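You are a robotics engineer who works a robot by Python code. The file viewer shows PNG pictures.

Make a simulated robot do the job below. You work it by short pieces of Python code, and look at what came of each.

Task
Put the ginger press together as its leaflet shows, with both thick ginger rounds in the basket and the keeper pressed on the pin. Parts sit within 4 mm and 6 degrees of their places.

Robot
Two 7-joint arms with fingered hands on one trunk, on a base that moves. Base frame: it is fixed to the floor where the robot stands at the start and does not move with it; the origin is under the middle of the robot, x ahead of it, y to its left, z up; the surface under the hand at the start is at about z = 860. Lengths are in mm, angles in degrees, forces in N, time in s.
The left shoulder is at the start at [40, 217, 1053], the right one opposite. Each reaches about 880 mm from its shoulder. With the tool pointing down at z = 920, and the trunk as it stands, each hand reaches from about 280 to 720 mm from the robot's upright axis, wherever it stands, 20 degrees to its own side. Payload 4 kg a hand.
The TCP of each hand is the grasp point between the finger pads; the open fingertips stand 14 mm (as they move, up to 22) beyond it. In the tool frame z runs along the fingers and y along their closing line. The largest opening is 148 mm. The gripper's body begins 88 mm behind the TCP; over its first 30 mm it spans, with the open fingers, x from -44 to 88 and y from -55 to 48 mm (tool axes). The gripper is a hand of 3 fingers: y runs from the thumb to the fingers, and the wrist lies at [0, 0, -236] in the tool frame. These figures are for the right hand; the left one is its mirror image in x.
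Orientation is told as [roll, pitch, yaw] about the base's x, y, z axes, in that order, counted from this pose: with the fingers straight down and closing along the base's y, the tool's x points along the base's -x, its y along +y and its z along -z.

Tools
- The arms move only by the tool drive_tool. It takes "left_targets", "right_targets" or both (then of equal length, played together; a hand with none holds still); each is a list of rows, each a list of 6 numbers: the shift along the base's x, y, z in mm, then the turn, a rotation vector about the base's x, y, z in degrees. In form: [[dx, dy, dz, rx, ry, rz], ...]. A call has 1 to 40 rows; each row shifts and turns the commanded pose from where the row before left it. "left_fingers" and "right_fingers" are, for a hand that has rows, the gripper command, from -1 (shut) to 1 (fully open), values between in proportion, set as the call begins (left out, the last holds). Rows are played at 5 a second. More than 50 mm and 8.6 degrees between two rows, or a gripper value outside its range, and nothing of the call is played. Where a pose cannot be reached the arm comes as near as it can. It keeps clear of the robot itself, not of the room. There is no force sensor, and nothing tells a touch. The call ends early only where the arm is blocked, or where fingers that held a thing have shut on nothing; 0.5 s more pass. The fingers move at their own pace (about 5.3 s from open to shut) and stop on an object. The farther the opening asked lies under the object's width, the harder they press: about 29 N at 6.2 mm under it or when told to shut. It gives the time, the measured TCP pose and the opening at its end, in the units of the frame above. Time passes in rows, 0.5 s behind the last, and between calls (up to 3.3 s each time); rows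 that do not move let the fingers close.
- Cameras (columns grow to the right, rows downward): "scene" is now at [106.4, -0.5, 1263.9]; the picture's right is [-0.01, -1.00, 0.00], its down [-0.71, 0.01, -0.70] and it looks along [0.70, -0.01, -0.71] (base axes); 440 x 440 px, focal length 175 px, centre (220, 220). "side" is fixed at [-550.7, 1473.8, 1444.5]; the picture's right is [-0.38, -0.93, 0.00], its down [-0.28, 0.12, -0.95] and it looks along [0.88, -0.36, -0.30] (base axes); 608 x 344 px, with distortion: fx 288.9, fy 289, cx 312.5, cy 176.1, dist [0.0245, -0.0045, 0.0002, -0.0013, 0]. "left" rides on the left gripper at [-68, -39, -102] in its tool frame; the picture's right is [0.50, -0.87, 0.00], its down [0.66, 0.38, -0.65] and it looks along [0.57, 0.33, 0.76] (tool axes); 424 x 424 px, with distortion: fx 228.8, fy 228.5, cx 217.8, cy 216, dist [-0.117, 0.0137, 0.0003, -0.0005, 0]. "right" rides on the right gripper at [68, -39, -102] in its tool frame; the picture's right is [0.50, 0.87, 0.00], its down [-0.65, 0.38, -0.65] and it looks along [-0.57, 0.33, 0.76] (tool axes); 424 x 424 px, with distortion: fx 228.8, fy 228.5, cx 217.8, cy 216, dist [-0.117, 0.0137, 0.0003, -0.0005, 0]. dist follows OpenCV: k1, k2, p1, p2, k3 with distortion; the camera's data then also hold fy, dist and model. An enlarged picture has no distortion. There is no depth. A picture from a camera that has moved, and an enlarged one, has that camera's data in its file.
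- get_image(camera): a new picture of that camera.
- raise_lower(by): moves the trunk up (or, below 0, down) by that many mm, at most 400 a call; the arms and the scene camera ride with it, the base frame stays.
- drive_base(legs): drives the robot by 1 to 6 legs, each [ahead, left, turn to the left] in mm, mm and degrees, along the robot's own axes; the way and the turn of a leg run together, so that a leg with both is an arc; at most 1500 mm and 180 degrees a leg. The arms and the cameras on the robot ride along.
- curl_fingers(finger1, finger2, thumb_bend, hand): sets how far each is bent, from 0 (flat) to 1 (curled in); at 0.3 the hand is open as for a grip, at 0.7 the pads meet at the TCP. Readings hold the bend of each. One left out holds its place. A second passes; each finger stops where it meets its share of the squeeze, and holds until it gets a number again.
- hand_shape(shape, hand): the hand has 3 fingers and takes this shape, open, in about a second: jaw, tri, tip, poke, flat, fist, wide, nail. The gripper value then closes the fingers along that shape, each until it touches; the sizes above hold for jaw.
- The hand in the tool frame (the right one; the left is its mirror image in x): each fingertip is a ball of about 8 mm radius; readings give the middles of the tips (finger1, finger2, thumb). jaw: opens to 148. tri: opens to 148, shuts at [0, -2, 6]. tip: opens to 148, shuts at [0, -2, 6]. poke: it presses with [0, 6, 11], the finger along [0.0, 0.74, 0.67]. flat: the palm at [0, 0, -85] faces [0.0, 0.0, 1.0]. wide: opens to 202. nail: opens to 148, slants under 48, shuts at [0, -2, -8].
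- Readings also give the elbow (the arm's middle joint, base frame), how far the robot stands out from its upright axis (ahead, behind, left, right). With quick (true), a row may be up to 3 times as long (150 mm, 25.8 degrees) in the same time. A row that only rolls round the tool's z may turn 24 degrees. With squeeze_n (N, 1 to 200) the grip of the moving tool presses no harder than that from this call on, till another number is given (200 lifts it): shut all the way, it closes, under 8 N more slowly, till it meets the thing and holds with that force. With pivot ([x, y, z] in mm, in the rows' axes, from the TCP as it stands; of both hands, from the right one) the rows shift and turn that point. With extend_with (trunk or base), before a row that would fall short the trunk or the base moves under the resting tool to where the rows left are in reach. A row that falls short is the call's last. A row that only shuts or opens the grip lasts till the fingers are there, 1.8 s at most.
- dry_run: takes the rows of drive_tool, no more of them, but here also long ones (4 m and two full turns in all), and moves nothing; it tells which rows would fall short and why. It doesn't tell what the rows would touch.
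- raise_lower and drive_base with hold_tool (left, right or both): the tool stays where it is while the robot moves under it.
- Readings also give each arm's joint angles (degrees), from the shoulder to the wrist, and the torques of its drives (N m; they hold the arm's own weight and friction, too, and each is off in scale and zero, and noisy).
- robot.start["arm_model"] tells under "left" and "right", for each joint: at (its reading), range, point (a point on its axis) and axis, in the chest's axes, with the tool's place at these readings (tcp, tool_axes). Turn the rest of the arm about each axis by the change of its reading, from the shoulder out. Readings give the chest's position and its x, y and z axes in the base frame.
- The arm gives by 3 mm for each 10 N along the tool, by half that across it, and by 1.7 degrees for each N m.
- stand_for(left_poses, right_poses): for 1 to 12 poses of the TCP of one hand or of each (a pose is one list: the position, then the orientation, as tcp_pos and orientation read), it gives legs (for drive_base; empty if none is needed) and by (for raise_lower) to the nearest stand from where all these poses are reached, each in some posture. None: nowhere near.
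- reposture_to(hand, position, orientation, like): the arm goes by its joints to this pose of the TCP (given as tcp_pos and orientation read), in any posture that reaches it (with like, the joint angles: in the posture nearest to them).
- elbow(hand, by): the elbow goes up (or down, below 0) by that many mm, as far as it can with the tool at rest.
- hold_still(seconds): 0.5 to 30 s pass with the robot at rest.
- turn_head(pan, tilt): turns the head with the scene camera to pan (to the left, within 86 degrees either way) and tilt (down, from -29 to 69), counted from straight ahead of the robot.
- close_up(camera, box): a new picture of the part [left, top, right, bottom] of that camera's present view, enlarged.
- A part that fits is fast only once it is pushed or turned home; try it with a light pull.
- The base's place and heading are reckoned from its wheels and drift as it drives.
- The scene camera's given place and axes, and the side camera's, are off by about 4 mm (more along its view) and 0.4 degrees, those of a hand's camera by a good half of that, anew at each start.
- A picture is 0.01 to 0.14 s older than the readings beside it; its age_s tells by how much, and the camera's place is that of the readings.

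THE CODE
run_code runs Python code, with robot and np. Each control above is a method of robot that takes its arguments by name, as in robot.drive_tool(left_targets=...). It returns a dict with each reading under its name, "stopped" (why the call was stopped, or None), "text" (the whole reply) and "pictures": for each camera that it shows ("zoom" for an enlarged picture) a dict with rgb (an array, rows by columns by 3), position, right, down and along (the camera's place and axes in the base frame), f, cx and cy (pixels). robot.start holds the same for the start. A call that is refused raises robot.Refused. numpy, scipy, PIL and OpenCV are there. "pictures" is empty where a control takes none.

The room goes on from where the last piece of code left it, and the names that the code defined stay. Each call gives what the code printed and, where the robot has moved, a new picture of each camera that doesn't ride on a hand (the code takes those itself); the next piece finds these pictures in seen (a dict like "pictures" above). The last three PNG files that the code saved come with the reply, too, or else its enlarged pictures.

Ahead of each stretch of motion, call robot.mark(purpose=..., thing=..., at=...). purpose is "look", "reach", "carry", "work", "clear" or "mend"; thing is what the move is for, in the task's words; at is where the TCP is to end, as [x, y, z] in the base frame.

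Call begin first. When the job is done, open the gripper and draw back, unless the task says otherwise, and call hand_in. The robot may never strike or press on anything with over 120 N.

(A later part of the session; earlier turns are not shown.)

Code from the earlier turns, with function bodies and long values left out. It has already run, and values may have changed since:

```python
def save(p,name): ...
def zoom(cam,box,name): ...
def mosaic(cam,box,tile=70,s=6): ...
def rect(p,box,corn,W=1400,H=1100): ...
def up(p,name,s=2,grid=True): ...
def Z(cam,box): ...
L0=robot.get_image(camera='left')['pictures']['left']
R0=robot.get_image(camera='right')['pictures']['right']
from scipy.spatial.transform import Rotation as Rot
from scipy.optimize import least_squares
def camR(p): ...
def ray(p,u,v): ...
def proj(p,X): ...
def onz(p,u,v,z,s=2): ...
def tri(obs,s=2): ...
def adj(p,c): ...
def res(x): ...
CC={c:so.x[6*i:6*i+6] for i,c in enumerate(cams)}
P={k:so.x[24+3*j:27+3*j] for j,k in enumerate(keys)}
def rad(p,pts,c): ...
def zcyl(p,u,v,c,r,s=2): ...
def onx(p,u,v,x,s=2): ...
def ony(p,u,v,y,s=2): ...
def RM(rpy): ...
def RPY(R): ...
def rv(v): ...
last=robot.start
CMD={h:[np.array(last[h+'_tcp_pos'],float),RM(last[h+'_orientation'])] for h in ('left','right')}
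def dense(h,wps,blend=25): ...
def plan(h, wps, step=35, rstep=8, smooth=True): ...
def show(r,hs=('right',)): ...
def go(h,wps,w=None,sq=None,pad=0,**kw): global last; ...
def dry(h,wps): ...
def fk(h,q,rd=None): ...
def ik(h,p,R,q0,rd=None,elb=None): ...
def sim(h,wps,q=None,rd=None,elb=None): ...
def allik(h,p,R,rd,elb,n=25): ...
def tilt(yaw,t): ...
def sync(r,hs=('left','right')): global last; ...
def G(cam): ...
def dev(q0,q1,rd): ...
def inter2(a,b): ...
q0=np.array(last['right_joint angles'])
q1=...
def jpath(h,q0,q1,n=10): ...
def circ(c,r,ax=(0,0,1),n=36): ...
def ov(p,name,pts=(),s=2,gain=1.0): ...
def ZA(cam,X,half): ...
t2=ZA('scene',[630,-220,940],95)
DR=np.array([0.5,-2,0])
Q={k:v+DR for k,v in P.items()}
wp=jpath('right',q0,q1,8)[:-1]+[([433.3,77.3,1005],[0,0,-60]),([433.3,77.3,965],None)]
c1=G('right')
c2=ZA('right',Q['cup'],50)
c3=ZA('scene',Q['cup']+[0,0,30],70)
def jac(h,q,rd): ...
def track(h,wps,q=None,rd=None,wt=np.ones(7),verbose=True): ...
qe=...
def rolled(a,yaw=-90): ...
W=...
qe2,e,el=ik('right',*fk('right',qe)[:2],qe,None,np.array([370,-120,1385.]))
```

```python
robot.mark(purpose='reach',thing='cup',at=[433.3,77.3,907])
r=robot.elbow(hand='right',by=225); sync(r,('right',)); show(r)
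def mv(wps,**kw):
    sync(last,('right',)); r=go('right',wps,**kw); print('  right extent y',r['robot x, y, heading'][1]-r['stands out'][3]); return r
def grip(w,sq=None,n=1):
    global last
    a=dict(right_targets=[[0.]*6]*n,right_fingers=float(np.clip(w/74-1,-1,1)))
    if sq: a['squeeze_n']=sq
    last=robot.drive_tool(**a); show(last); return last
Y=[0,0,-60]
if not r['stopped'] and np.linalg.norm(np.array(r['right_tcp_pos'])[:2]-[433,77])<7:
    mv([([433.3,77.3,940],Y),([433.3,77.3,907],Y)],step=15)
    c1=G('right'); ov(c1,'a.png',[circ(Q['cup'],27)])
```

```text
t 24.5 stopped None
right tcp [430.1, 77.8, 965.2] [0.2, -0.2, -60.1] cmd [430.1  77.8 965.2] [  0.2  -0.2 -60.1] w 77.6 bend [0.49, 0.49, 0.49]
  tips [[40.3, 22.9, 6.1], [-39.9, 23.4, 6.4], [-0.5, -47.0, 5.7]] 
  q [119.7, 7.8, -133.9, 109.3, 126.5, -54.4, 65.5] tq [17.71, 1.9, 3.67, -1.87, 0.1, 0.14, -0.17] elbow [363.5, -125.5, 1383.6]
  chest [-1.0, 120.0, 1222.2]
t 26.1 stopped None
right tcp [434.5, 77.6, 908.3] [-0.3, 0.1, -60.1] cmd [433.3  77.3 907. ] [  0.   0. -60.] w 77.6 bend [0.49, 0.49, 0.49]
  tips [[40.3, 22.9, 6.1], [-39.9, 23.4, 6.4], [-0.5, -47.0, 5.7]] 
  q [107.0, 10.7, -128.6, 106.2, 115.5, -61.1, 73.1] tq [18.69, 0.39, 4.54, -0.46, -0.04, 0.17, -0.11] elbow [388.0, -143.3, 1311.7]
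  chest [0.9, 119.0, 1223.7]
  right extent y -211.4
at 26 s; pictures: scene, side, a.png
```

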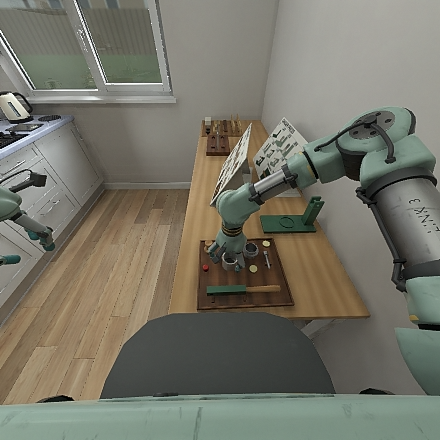

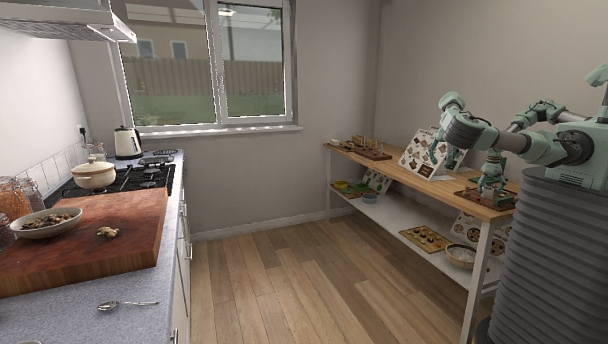

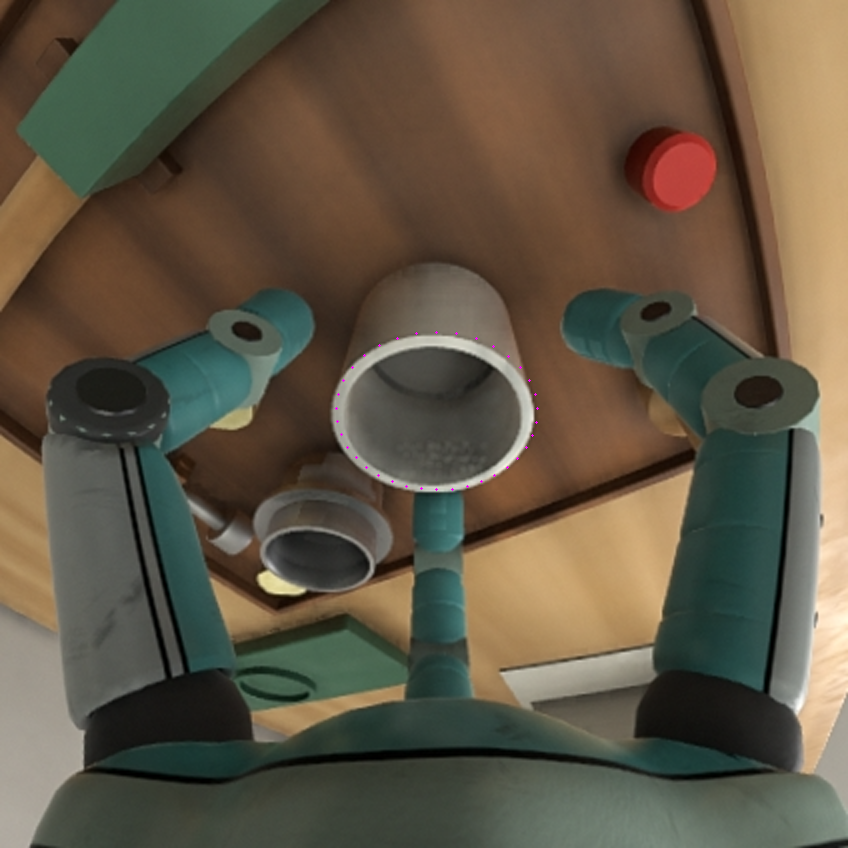

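```python
def mv(wps,**kw):
    r=go('right',wps,**kw); print('  meas-cmd',np.array(r['right_tcp_pos'])-CMD['right'][0],'right extent y',r['robot x, y, heading'][1]-r['stands out'][3]); return r
grip(0,sq=14)
if 48<last['right_gripper_width']<58:
    robot.mark(purpose='carry',thing='cup',at=[631.3,-185.2,917])
    mv([([433.3,77.3,950],Y,20),([440,70,985],Y,25),([480,20,990],Y)])
c1=G('right'); ov(c1,'a.png')
```

```text
t 27.9 stopped None
right tcp [434.5, 77.6, 908.2] [-0.3, 0.1, -60.1] cmd [433.3  77.3 907. ] [  0.   0. -60.] w 47.5 bend [0.57, 0.57, 0.58]
  tips [[27.9, 16.2, 5.0], [-28.2, 16.3, 6.1], [0.0, -29.9, 7.2]] 
  q [107.0, 10.7, -128.7, 106.2, 115.5, -61.1, 73.1] tq [18.54, 0.56, 4.88, -0.57, 0.01, 0.07, -0.11] elbow [388.0, -143.3, 1311.7]
  chest [1.1, 119.0, 1223.7]
at 28 s; pictures: scene, side, a.png
```

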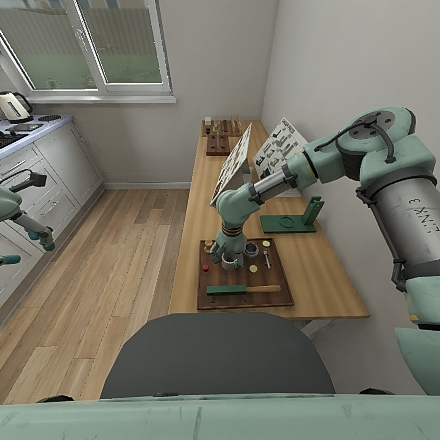

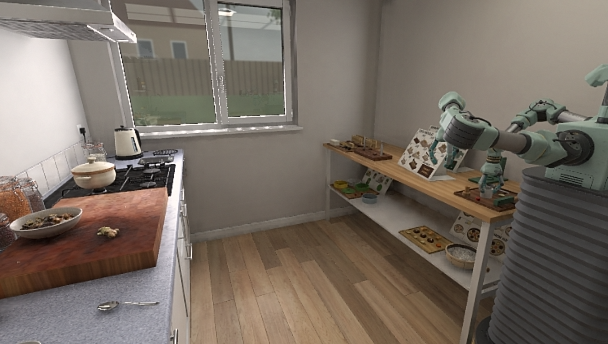

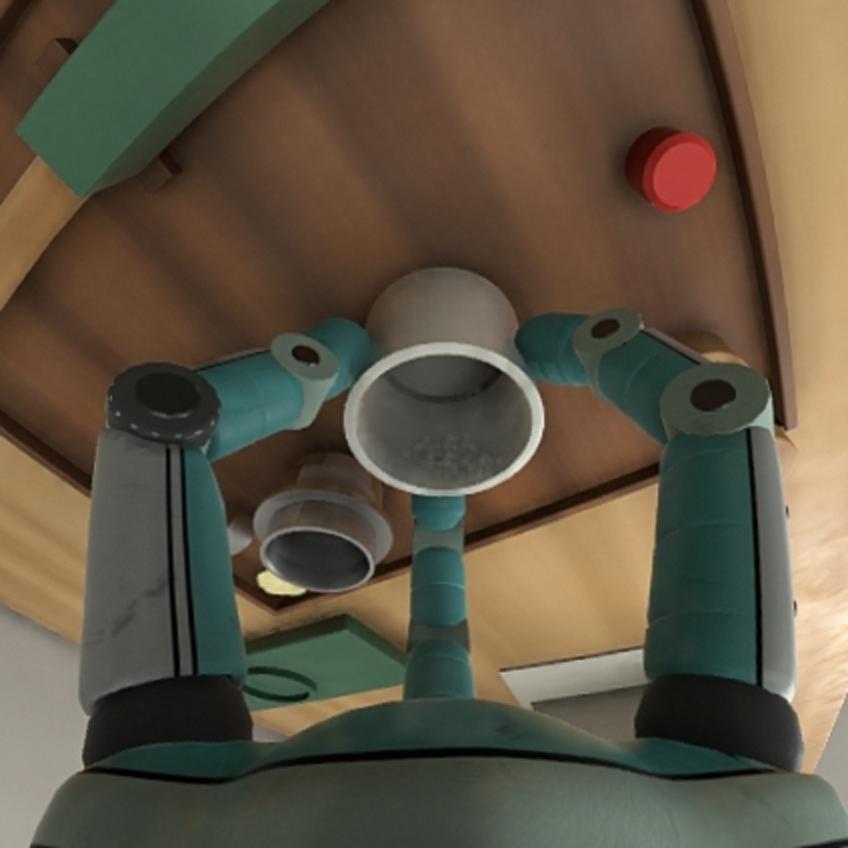

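```python
robot.mark(purpose='carry',thing='cup',at=[631.3,-185.2,917])
mv([([433.3,77.3,950],Y,22),([450,68,982],Y,30),([530,10,990],Y)])
from scipy.ndimage import map_coordinates, gaussian_filter
def TOOL(r=None,h='right'):
    r=r or last; return np.array(r[h+'_tcp_pos'],float),RM(r[h+'_orientation'])
def edgefit(views,x0,sig=None,rng_=(8,5,3,2),names=None):
    # views: list of (picture, fn(x)->list of polylines Nx3)
    x=np.array(x0,float); ims=[gaussian_filter(np.sqrt(p['rgb'].astype(float)),(0.8,0.8,0)) for p,_ in views]
    for rg in rng_:
        T=[]
        for (p,fn),im in zip(views,ims):
            U=[];N=[]
            for L in fn(x):
                uv=proj(p,L); t=np.gradient(uv,axis=0); t/=np.linalg.norm(t,axis=1)[:,None]; U.append(uv); N.append(np.c_[-t[:,1],t[:,0]])
            U=np.vstack(U);N=np.vstack(N); s=np.arange(-rg-.25,rg+.3,.25)
            S=U[:,None]+s[None,:,None]*N[:,None]-0.5
            v=np.stack([map_coordinates(im[...,c],[S[...,1],S[...,0]],order=3,mode='nearest') for c in range(3)],-1)
            g=np.linalg.norm(v[:,2:]-v[:,:-2],axis=-1)*2; k=g.argmax(1); gm=g.max(1)
            ok=(gm>0.08)&(k>0)&(k<g.shape[1]-1)
            T.append((U+s[1:-1][k][:,None]*N,N,ok))
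        def f(y):
            r=[(((proj(p,np.vstack(fn(y)))-t)*n).sum(1))[ok] for (p,fn),(t,n,ok) in zip(views,T)]
            if sig is not None: r.append((y-x0)/np.array(sig))
            return np.concatenate(r)
        so=least_squares(f,x,loss='soft_l1',f_scale=0.5); x=so.x
    print('fit',x,'med res %.2f'%np.median(np.abs(so.fun)),'n',len(so.fun))
    if names:
        for (p,fn),nm in zip(views,names):
            if nm: ov(p,nm,fn(x),gain=1.3)
    return x
def arc(c,r,a0=0,a1=350,R=np.eye(3),n=None):
    t=np.radians(np.linspace(a0,a1,n or max(4,int(abs(a1-a0)/8)))); return np.array(c)+r*(np.c_[np.cos(t),np.sin(t),0*t]@R.T)
def seg(a,b,n=12): return np.linspace(np.array(a,float),np.array(b,float),n+2)[1:-1]
def sil(p,a,b,r,n=10):
    a=np.array(a,float);b=np.array(b,float);u=(b-a)/np.linalg.norm(b-a); d=p['position']-a; d=d-u*(d@u); D=np.linalg.norm(d); d/=D; w=np.cross(u,d); c=r/D; s=np.sqrt(1-c*c)
    return [seg(a+r*(c*d+k*s*w),b+r*(c*d+k*s*w),n) for k in (1,-1)]
def azim(p,c): d=p['position']-c; return np.degrees(np.arctan2(d[1],d[0]))
tp,tR=TOOL(); c2=ZA('right',tp-[0,0,5],45)
def cupm(p):
    def fn(x):
        R=rv([x[3],x[4],0]); c=x[:3]; a=azim(p,c); b=c-48*R[:,2]
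        return [arc(c,27.1,R=R),arc(c,23.9,R=R),arc(b,27.1,a-70,a+70,R)]
    return fn
x=edgefit([(c2,cupm(c2))],np.r_[tp+tR@[0,2.3,-7.5],0,0],names=['a.png'],rng_=(10,6,3,2)); print('in tool',tR.T@(x[:3]-tp))
```

```text
t 29.9 stopped None
right tcp [530.8, 10.5, 991.0] [-0.4, 0.2, -60.1] cmd [530.  10. 990.] [  0.   0. -60.] w 45.6 bend [0.56, 0.56, 0.59]
  tips [[29.5, 17.2, 5.8], [-29.1, 16.8, 5.3], [0.2, -26.2, 5.2]] 
  q [111.0, 19.5, -123.8, 89.6, 134.1, -77.3, 51.0] tq [20.47, -0.19, 5.02, -1.72, -0.06, 0.14, -0.08] elbow [371.4, -194.8, 1335.2]
  chest [1.4, 119.8, 1224.3]
  meas-cmd [0.8 0.5 1. ] right extent y -275.4
fit [533.2   11.7  995.31   1.59  -0.42] med res 0.37 n 32
in tool [-0.14  2.65 -4.33]
at 30 s; pictures: scene, side, a.png
```

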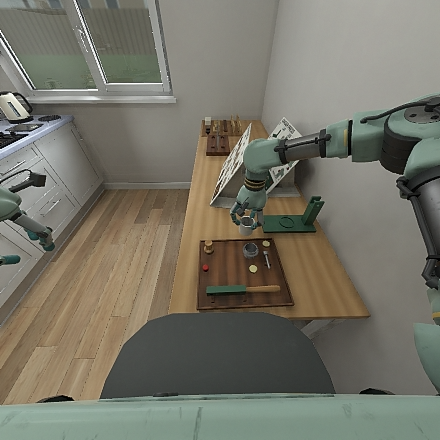

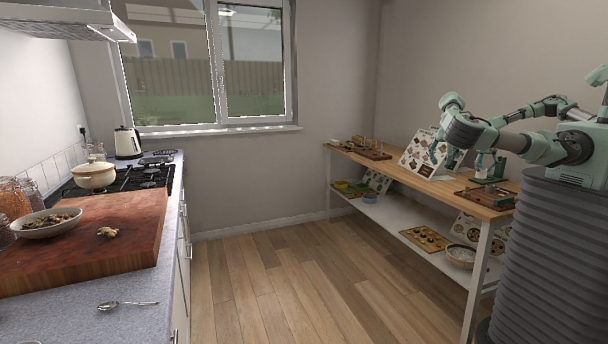

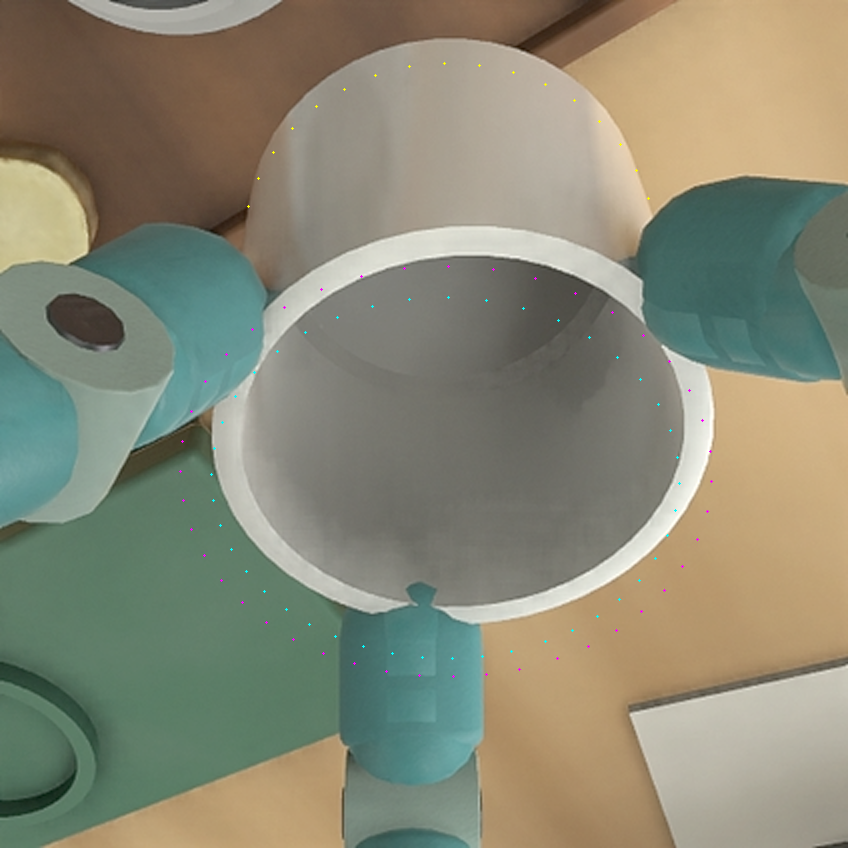

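```python
def ptfit(obs,model,x0,sig=None):
    # obs: list of (picture, curve index, [(u,v)...]) in 2x pixels; model(p,x)->dense polylines
    def f(x):
        r=[]
        for p,i,pts in obs:
            uv=proj(p,model(p,x)[i])*2; a=uv[:-1]; d=uv[1:]-a; L=np.linalg.norm(d,axis=1)
            for q in pts:
                t=np.clip(((q-a)*d).sum(1)/L**2,0,1); e=np.linalg.norm(q-a-t[:,None]*d,axis=1); k=e.argmin(); w=q-a[k]; r.append((d[k,0]*w[1]-d[k,1]*w[0])/L[k])
        if sig is not None: r+=list((x-x0)/np.array(sig))
        return np.array(r)
    so=least_squares(f,np.array(x0,float),diff_step=None); print('ptfit',so.x,'rms %.2f'%np.sqrt(np.mean(so.fun**2))); return so.x
x=ptfit([(c2,0,[(470,226),(212,435),(714,420),(550,608),(280,560),(330,262)]),(c2,2,[(450,38),(280,130),(620,130)])],lambda p,x:cupm(p)(x),np.r_[tp+tR@[0,4,2],0,0])
x=edgefit([(c2,cupm(c2))],x,rng_=(4,3,2)); print('in tool',tR.T@(x[:3]-tp))
c3=ZA('right',tp-[0,0,5],45); c4=adj(ZA('scene',tp-[0,0,20],50),CC['S'])
x=edgefit([(c3,cupm(c3))],x,names=['a.png'],rng_=(8,4,3,2)); print('in tool',tR.T@(x[:3]-tp)); ov(c4,'b.png',cupm(c4)(x))
c5=ZA('right',Q['ring'],50)
def ringm(p): return lambda x:[arc(x[:3],28),arc(x[:3],33.3)]
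ov(c5,'c.png',ringm(c5)(Q['ring']),gain=1.3); xcup=x
```

```text
ptfit [535.19  13.26 985.61  -0.31   1.41] rms 1.28
fit [534.83  13.39 986.44  -0.71   1.39] med res 0.22 n 97
in tool [0.48 4.96 4.53]
fit [534.83  13.38 986.43  -0.7    1.39] med res 0.22 n 98
in tool [0.47 4.96 4.54]
at 30 s; pictures: a.png, b.png, c.png
```

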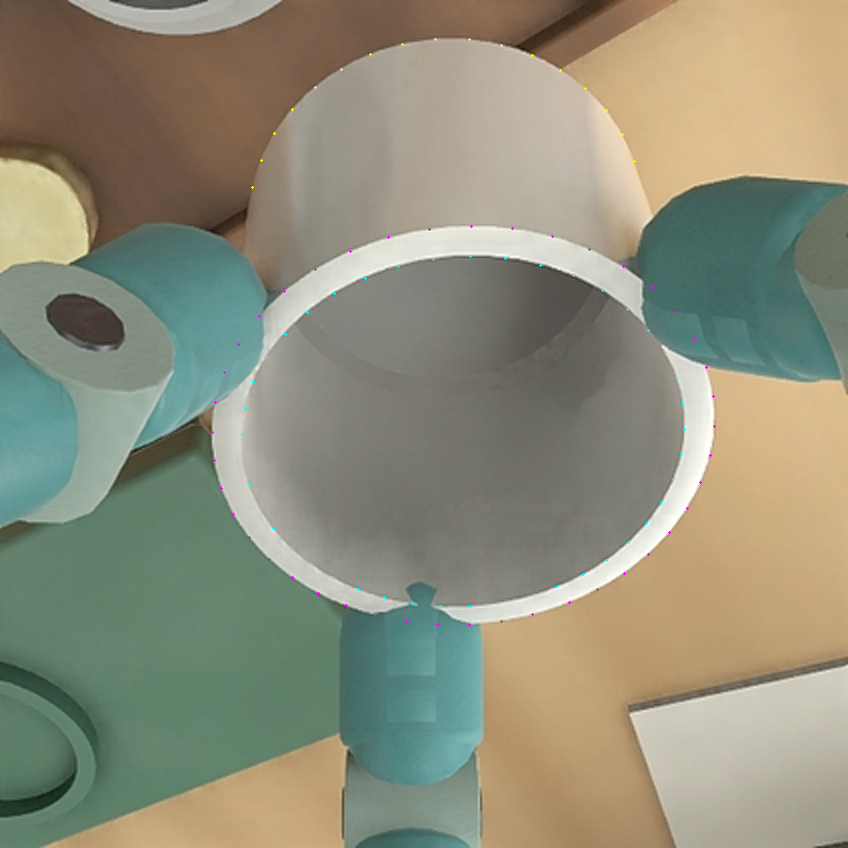

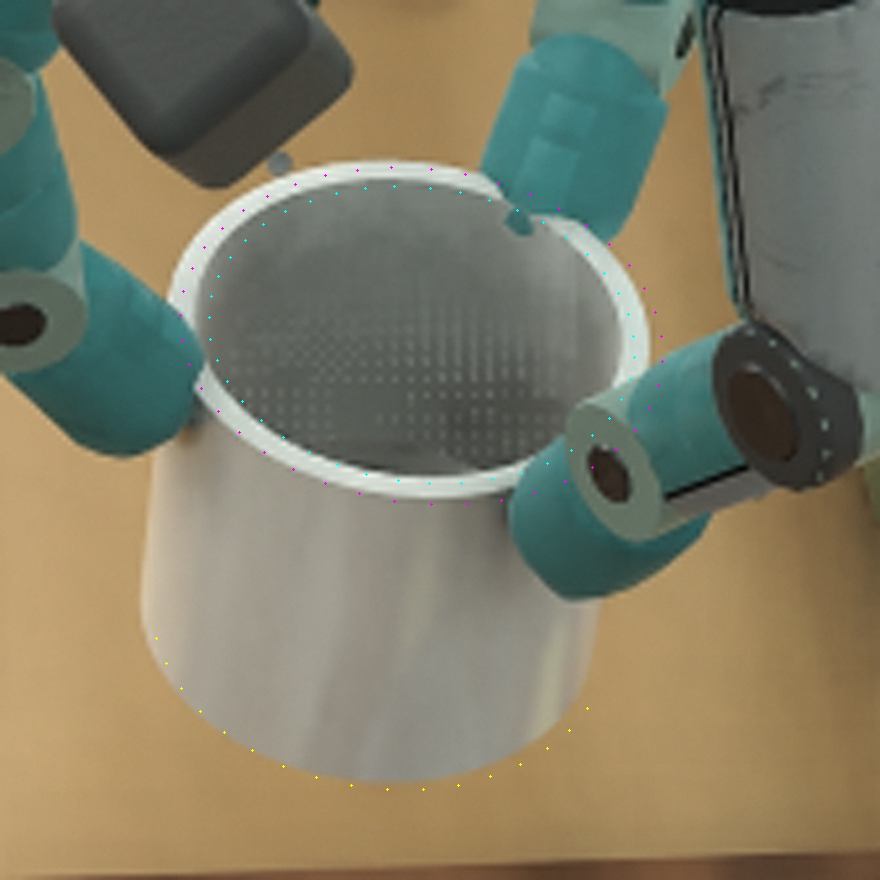

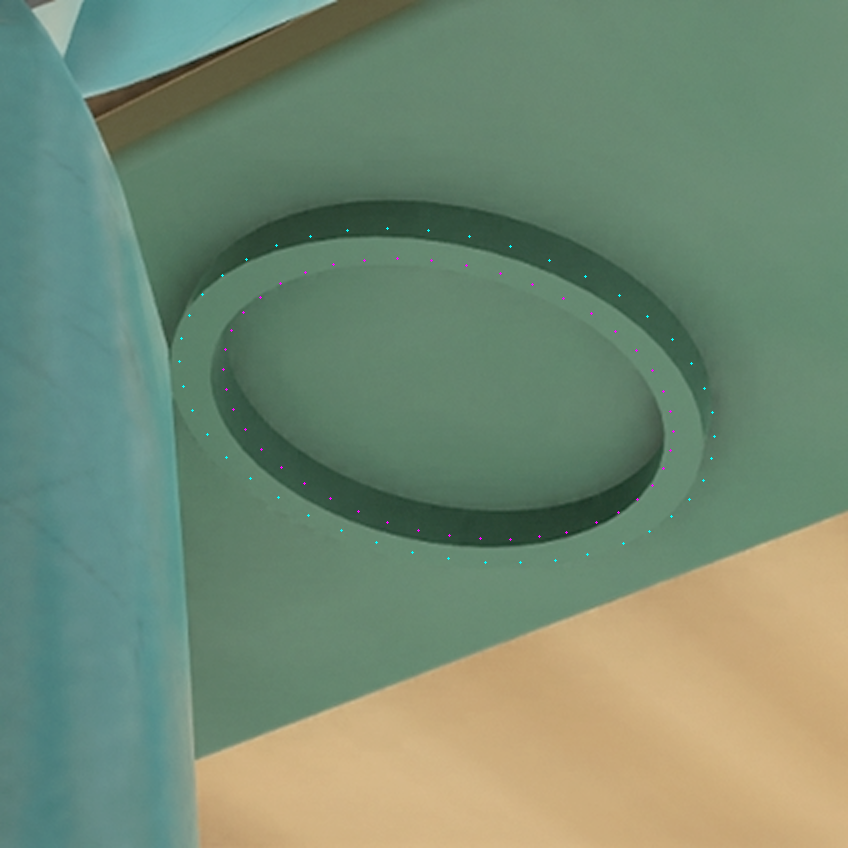

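```python
def rows_(rows,w=None,sq=None,h='right'):
    global last
    rows=[[float(v) for v in list(r)+[0]*(6-len(r))] for r in rows]; a={h+'_targets':rows}
    if w is not None: a[h+'_fingers']=float(np.clip(w/74-1,-1,1))
    if sq: a['squeeze_n']=sq
    last=robot.drive_tool(**a)
    for r in rows: CMD[h]=[CMD[h][0]+r[:3],rv(r[3:])@CMD[h][1]]
    show(last,(h,)); return last
robot.mark(purpose='mend',thing='cup',at=[580,0,914])
rows_([(20,-4,-18),(22,-4,-28),(8,-2,-22),(0,0,-8)])
tp,tR=TOOL(); c3=ZA('right',tp-[0,0,5],45)
x=edgefit([(c3,cupm(c3))],np.r_[tp+tR@[0.47,4.96,4.54],-0.7,1.4],names=['a.png'],rng_=(8,4,3,2)); print('in tool',tR.T@(x[:3]-tp))
c4=adj(ZA('scene',tp-[0,0,20],60),CC['S']); ov(c4,'b.png')
```

```text
t 31.2 stopped None
right tcp [580.7, -0.1, 916.2] [-0.3, 0.1, -60.1] cmd [580.   0. 914.] [  0.   0. -60.] w 45.2 bend [0.56, 0.56, 0.59]
  tips [[29.4, 17.5, 6.5], [-28.6, 16.9, 6.0], [0.2, -26.2, 5.2]] 
  q [99.1, 16.4, -122.6, 73.0, 130.3, -76.4, 41.4] tq [21.18, -0.1, 4.84, -1.34, -0.06, 0.16, -0.08] elbow [391.2, -178.6, 1264.2]
  chest [1.3, 120.0, 1224.3]
fit [584.72   2.76 911.36   1.1   -1.85] med res 0.61 n 56
in tool [0.46 4.94 4.82]
at 31 s; pictures: scene, side, a.png, b.png
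```

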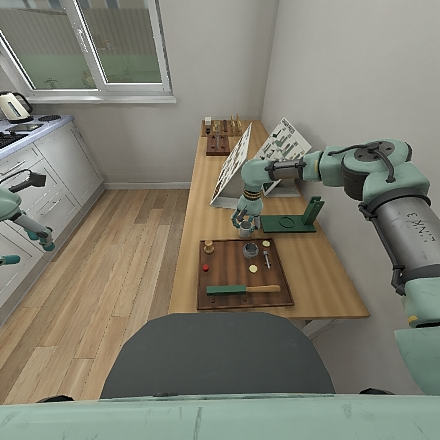

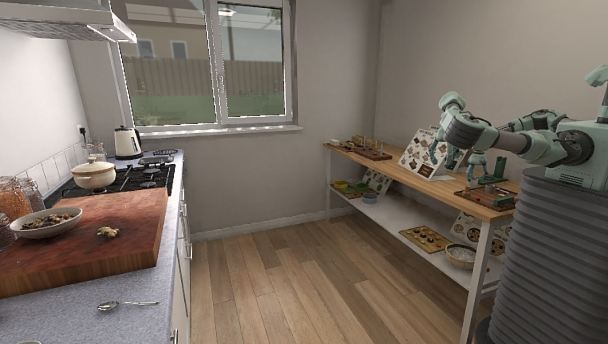

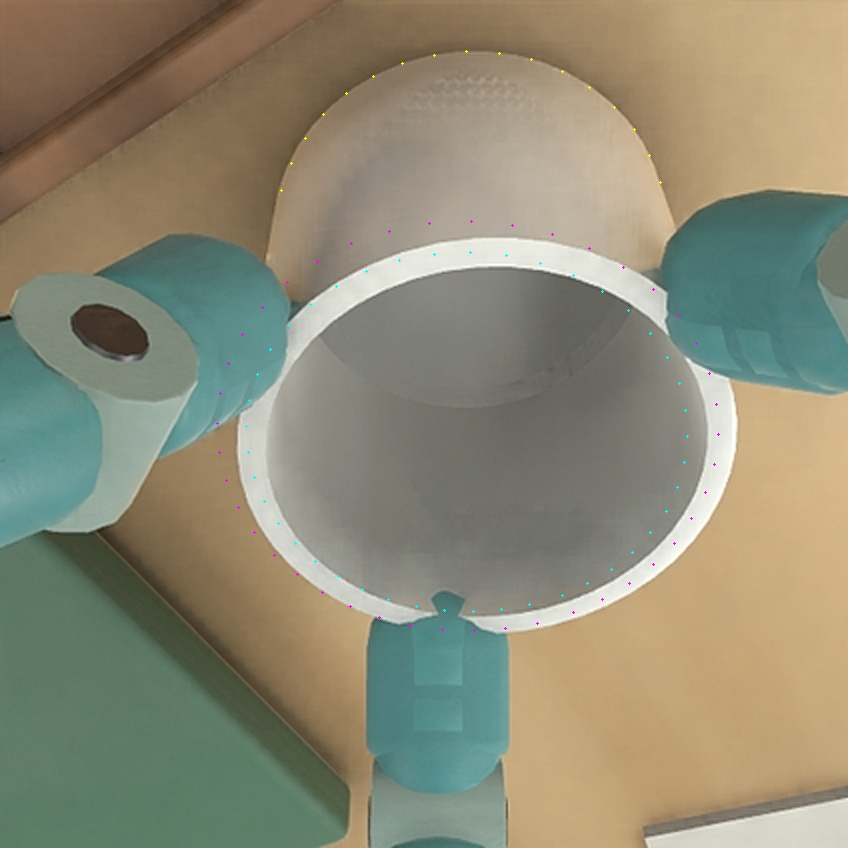

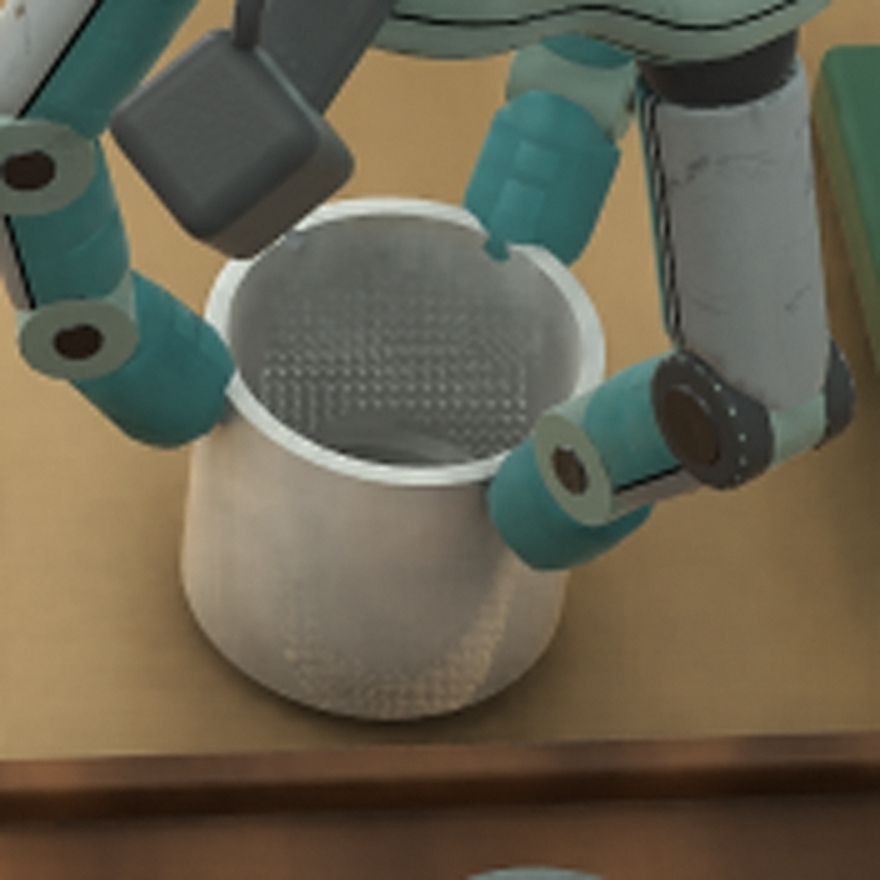

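```python
def rel(p,r,h='right'):
    tp,tR=TOOL(r,h); return tR.T@(p['position']-tp), tR.T@camR(p)
print(rel(R0,robot.start)[0],rel(c3,last)[0]); print(rel(R0,robot.start)[1].round(4).tolist(),rel(c3,last)[1].round(4).tolist())
print(rel(L0,robot.start,'left')[0])
MR=rel(c3,last)[1]; MP=np.array([68,-39.2,-102.])
def H(p,r=None):
    tp,tR=TOOL(r); q=dict(p); q['position']=tp+tR@MP; q['right'],q['down'],q['along']=(tR@MR).T; return q
def ZH(X,half):
    p=H(G('right')); X=np.array(X,float); uv=proj(p,circ(X,half,X-p['position'])); c=(uv.min(0)+uv.max(0))/2; h=min((uv.max(0)-uv.min(0)).max()/2,212); c=np.clip(c,h,424-h)
    return H(Z('right',[c[0]-h,c[1]-h,c[0]+h,c[1]+h]))
def ZS(X,half): return adj(ZA('scene',X,half),CC['S'])
c3h=H(c3)
x=ptfit([(c3h,0,[(495,237),(237,445),(738,430),(575,619),(305,571),(355,273)]),(c3h,2,[(475,50),(305,142),(644,142)])],lambda p,x:cupm(p)(x),np.r_[tp+tR@[0,4,2],0,0])
x=edgefit([(c3h,cupm(c3h))],x,rng_=(4,3,2)); print('in tool',tR.T@(x[:3]-tp))
cb=x[:3]-48*rv([x[3],x[4],0])[:,2]; cupb=tR.T@(cb-tp); print('bottom in tool',cupb,cb)
track('right',[([590,0,938],None),([625,-50,940],None),([627,-188,940],None)]);
```

```text
[  69.78  -39.7  -101.38] [  68.95  -39.08 -101.78]
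[[0.4993, -0.6537, -0.5686], [0.8664, 0.3789, 0.3252], [0.0029, -0.655, 0.7556]] [[0.5016, -0.6547, -0.5655], [0.8651, 0.3815, 0.3257], [0.0025, -0.6525, 0.7578]]
[ -68.47  -38.36 -103.13]
ptfit [587.34   3.45 911.63  -0.37   1.11] rms 1.29
fit [587.14   3.43 912.13  -0.8    1.17] med res 0.23 n 97
in tool [-0.16  7.36  4.03]
bottom in tool [-0.34  6.43 52.03] [586.16   2.76 864.14]
[590.   0. 938.] [ -0.   0. -60.] q [ 100.   16. -122.   70.  133.  -79.   40.] elbow [ 393. -171. 1272.] min y -173
[625. -50. 940.] [ -0.   0. -60.] q [  97.   17. -120.   58.  136.  -84.   30.] elbow [ 393. -181. 1257.] min y -181
[ 627. -188.  940.] [ -0.   0. -60.] q [  97.   30. -119.   55.  135.  -87.   16.] elbow [ 367. -256. 1248.] min y -256
at 31 s; pictures: none, as the robot has not moved
```

```python
robot.mark(purpose='carry',thing='cup',at=[626,-188,929])
mv([([582,0,920],Y,3),([600,-15,936],Y,10),([623,-60,938],Y,20),([625.6,-170,938],Y,24),([625.6,-188.4,937],Y,10)])
tp,tR=TOOL(); c3=ZH(tp-[0,0,30],55); c4=ZS(tp-[0,0,30],55)
x=edgefit([(c3,cupm(c3))],np.r_[tp+tR@[-0.16,7.36,4.03],-0.8,1.2],rng_=(6,4,3,2)); print('in tool',tR.T@(x[:3]-tp)); xcup=x
ov(c3,'a.png',cupm(c3)(x)+ringm(c3)(Q['ring']),gain=1.3); ov(c4,'b.png',cupm(c4)(x)+ringm(c4)(Q['ring']),gain=1.3)
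```

```text
t 35.0 stopped None
right tcp [627.7, -189.1, 937.7] [-0.3, 0.1, -60.1] cmd [ 625.6 -188.4  937. ] [  0.   0. -60.] w 45.5 bend [0.56, 0.56, 0.59]
  tips [[29.4, 17.5, 6.5], [-28.6, 16.9, 6.0], [0.2, -26.2, 5.2]] 
  q [97.5, 30.2, -120.1, 56.4, 135.8, -86.1, 16.4] tq [21.64, -0.54, 4.34, -1.44, -0.07, 0.04, -0.08] elbow [363.0, -260.4, 1253.0]
  chest [1.2, 118.8, 1223.6]
  meas-cmd [ 2.1 -0.7  0.7] right extent y -337.4
fit [ 634.14 -185.44  933.74   -0.12    0.91] med res 0.24 n 100
in tool [-0.05  7.42  3.92]
at 35 s; pictures: scene, side, a.png, b.png
```

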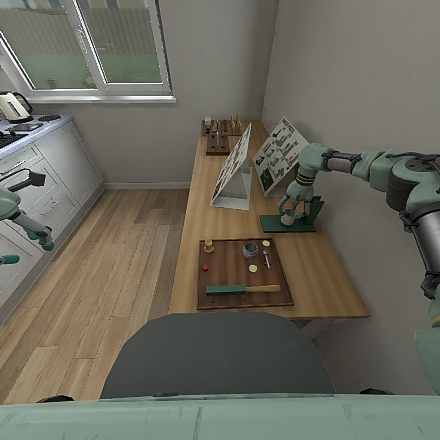

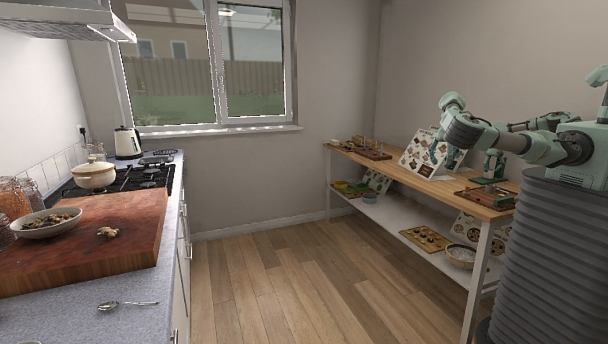

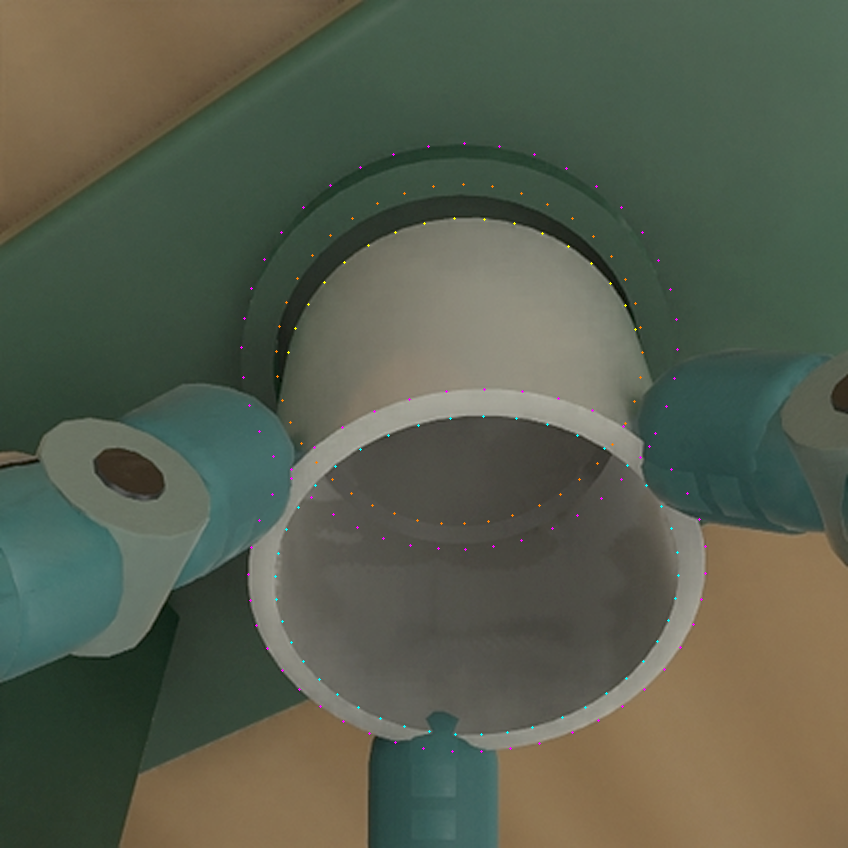

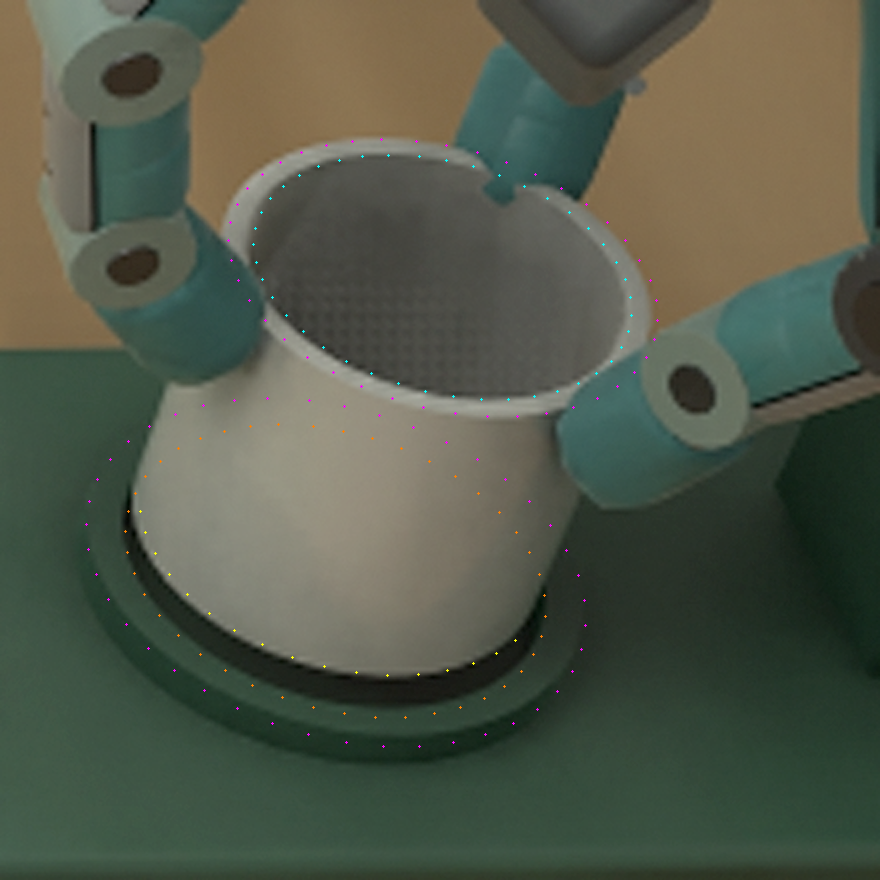

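```python
T2=adj(t2,CC['S'])
def ringfull(p):
    def fn(x):
        a=azim(p,x[:3]); b=x[:3]-[0,0,x[5]]
        return [arc(x[:3],x[3],a+90,a+270),arc(x[:3],x[4],a-80,a+80),arc(b,x[4],a-60,a+60),arc(b,x[3],a+120,a+240)]
    return fn
xr=edgefit([(T2,ringfull(T2))],np.r_[Q['ring']+[0,0,1],28.3,33.3,5],sig=[9,9,.1,9,9,9],rng_=(4,3,2))
xr=edgefit([(c5,ringfull(c5))],np.r_[Q['ring']+[-.5,-.5,1],28.3,33.3,5],sig=[9,9,.1,9,9,9],rng_=(5,3,2))
def ringnear(p):
    def fn(x):
        a=azim(p,x[:3]); b=x[:3]-[0,0,xr[5]]
        return [arc(x[:3],xr[3],a-70,a+70),arc(x[:3],xr[4],a-50,a+50),arc(b,xr[4],a-50,a+50)]
    return fn
xs=edgefit([(c4,cupm(c4))],xcup,sig=[2,2,2,.05,.05],rng_=(5,3,2)); c4b=dict(c4); c4b['position']=c4['position']+xcup[:3]-xs[:3]
xg=edgefit([(c3,ringnear(c3)),(c4b,ringnear(c4b))],Q['ring']+[1.3,-0.8,1],rng_=(4,3,2),names=['a.png','b.png'])
cb=xcup[:3]-48*rv([xcup[3],xcup[4],0])[:,2]; print(cb,xg-cb)
```

```text
fit [ 632.01 -185.4   882.03   28.15   33.2     5.87] med res 0.02 n 78
Traceback (most recent call last):
  File "code35", line 8, in <module>
    xr=edgefit([(c5,ringfull(c5))],np.r_[Q['ring']+[-.5,-.5,1],28.3,33.3,5],sig=[9,9,.1,9,9,9],rng_=(5,3,2))
  File "code30", line 25, in edgefit
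    so=least_squares(f,x,loss='soft_l1',f_scale=0.5); x=so.x
  File "code30", line 22, in f
    r=[(((proj(p,np.vstack(fn(y)))-t)*n).sum(1))[ok] for (p,fn),(t,n,ok) in zip(views,T)]
          ~~~~~~~~~~~~~~~~~~~~~~~~^~
ValueError: operands could not be broadcast together with shapes (71,2) (72,2)
at 35 s; pictures: none, as the robot has not moved
```

```python
def arc(c,r,a0=0,a1=350,R=np.eye(3),n=None):
    t=np.radians(np.linspace(a0,a1,n or max(4,int(abs(a1-a0)/8+0.01)))); return np.array(c)+r*(np.c_[np.cos(t),np.sin(t),0*t]@R.T)
xr=edgefit([(c5,ringfull(c5))],np.r_[Q['ring']+[-.5,-.5,1],28.3,33.3,5.8],sig=[9,9,.1,9,9,9],rng_=(5,3,2))
def ringnear(p):
    def fn(x):
        a=azim(p,x[:3]); b=x[:3]-[0,0,xr[5]]
        return [arc(x[:3],xr[3],a-70,a+70),arc(x[:3],xr[4],a-50,a+50),arc(b,xr[4],a-50,a+50)]
    return fn
xs=edgefit([(c4,cupm(c4))],xcup,sig=[2,2,2,.05,.05],rng_=(5,3,2)); c4b=dict(c4); c4b['position']=c4['position']+xcup[:3]-xs[:3]
xg=edgefit([(c3,ringnear(c3)),(c4b,ringnear(c4b))],Q['ring']+[1.3,-0.8,1],rng_=(4,3,2),names=['a.png','b.png'])
cb=xcup[:3]-48*rv([xcup[3],xcup[4],0])[:,2]; print(cb,xg-cb)
```

```text
fit [ 631.07 -186.27  882.03   28.19   33.13    5.96] med res 0.21 n 78
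fit [ 632.22 -183.5   935.56   -0.1     0.91] med res 0.26 n 101
fit [ 632.54 -186.03  881.97] med res 0.24 n 79
[ 633.37 -185.55  885.75] [-0.83 -0.48 -3.78]
at 35 s; pictures: a.png, b.png
```

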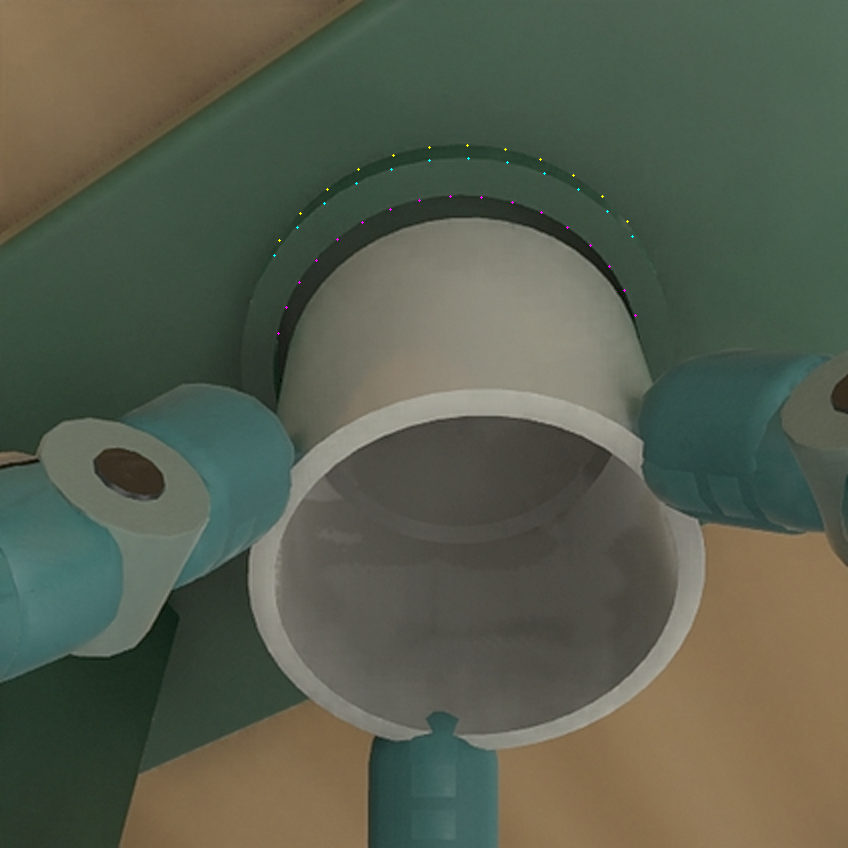

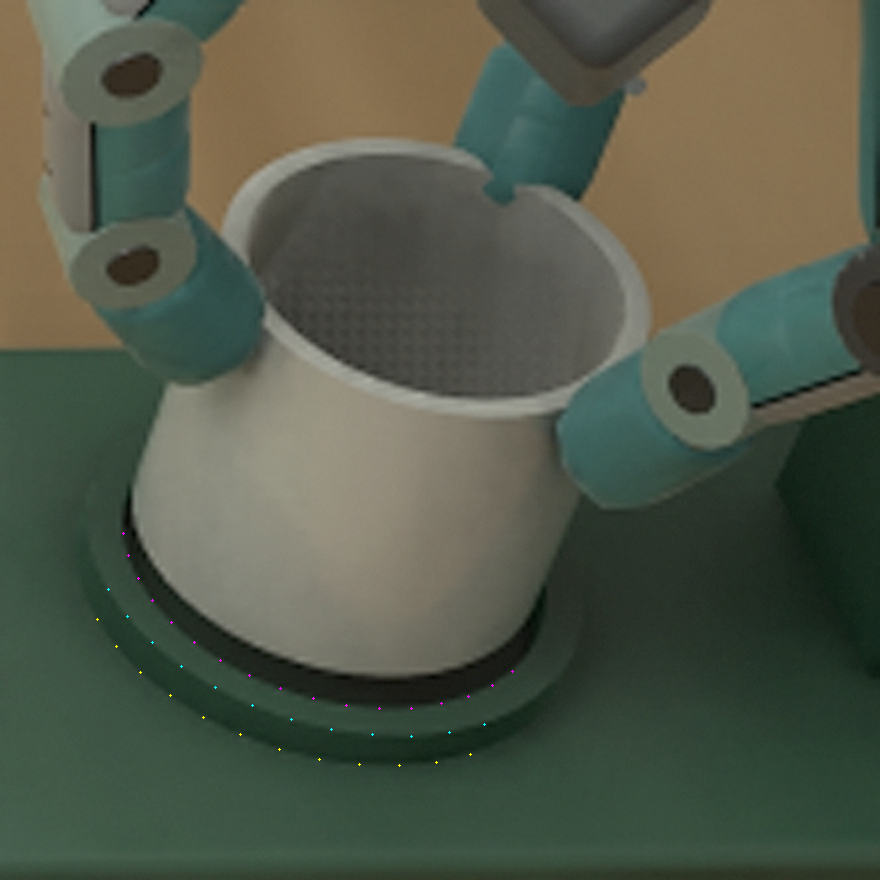

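```python
rows_([(-0.8,-0.5,-1.5),(0,0,-3),(0,0,-3),(0,0,-2.6)])
tp,tR=TOOL(); c3=ZH(tp-[0,0,30],55); c4=ZS(tp-[0,0,30],55)
x=edgefit([(c3,cupm(c3))],np.r_[tp+tR@[-0.16,7.36,4.03],0,0.5],rng_=(6,4,3,2)); print('in tool',tR.T@(x[:3]-tp)); xcup=x
ov(c3,'a.png',cupm(c3)(x),gain=1.3); ov(c4,'b.png',gain=1.3)
```

```text
t 36.7 stopped None
right tcp [626.5, -189.0, 928.5] [-0.4, 0.1, -60.1] cmd [ 624.8 -188.9  926.9] [  0.   0. -60.] w 46.3 bend [0.56, 0.56, 0.59]
  tips [[29.4, 17.5, 6.5], [-28.6, 16.9, 6.0], [0.2, -26.2, 5.2]] 
  q [96.7, 30.4, -120.0, 57.1, 134.7, -84.9, 16.5] tq [20.14, -0.45, 3.67, -0.99, 0.08, 0.16, -0.11] elbow [364.4, -261.5, 1244.8]
  chest [0.8, 119.1, 1223.6]
fit [ 632.96 -185.45  924.86   -0.43    0.12] med res 0.23 n 86
in tool [-0.15  7.39  3.59]
at 37 s; pictures: scene, side, a.png, b.png
```

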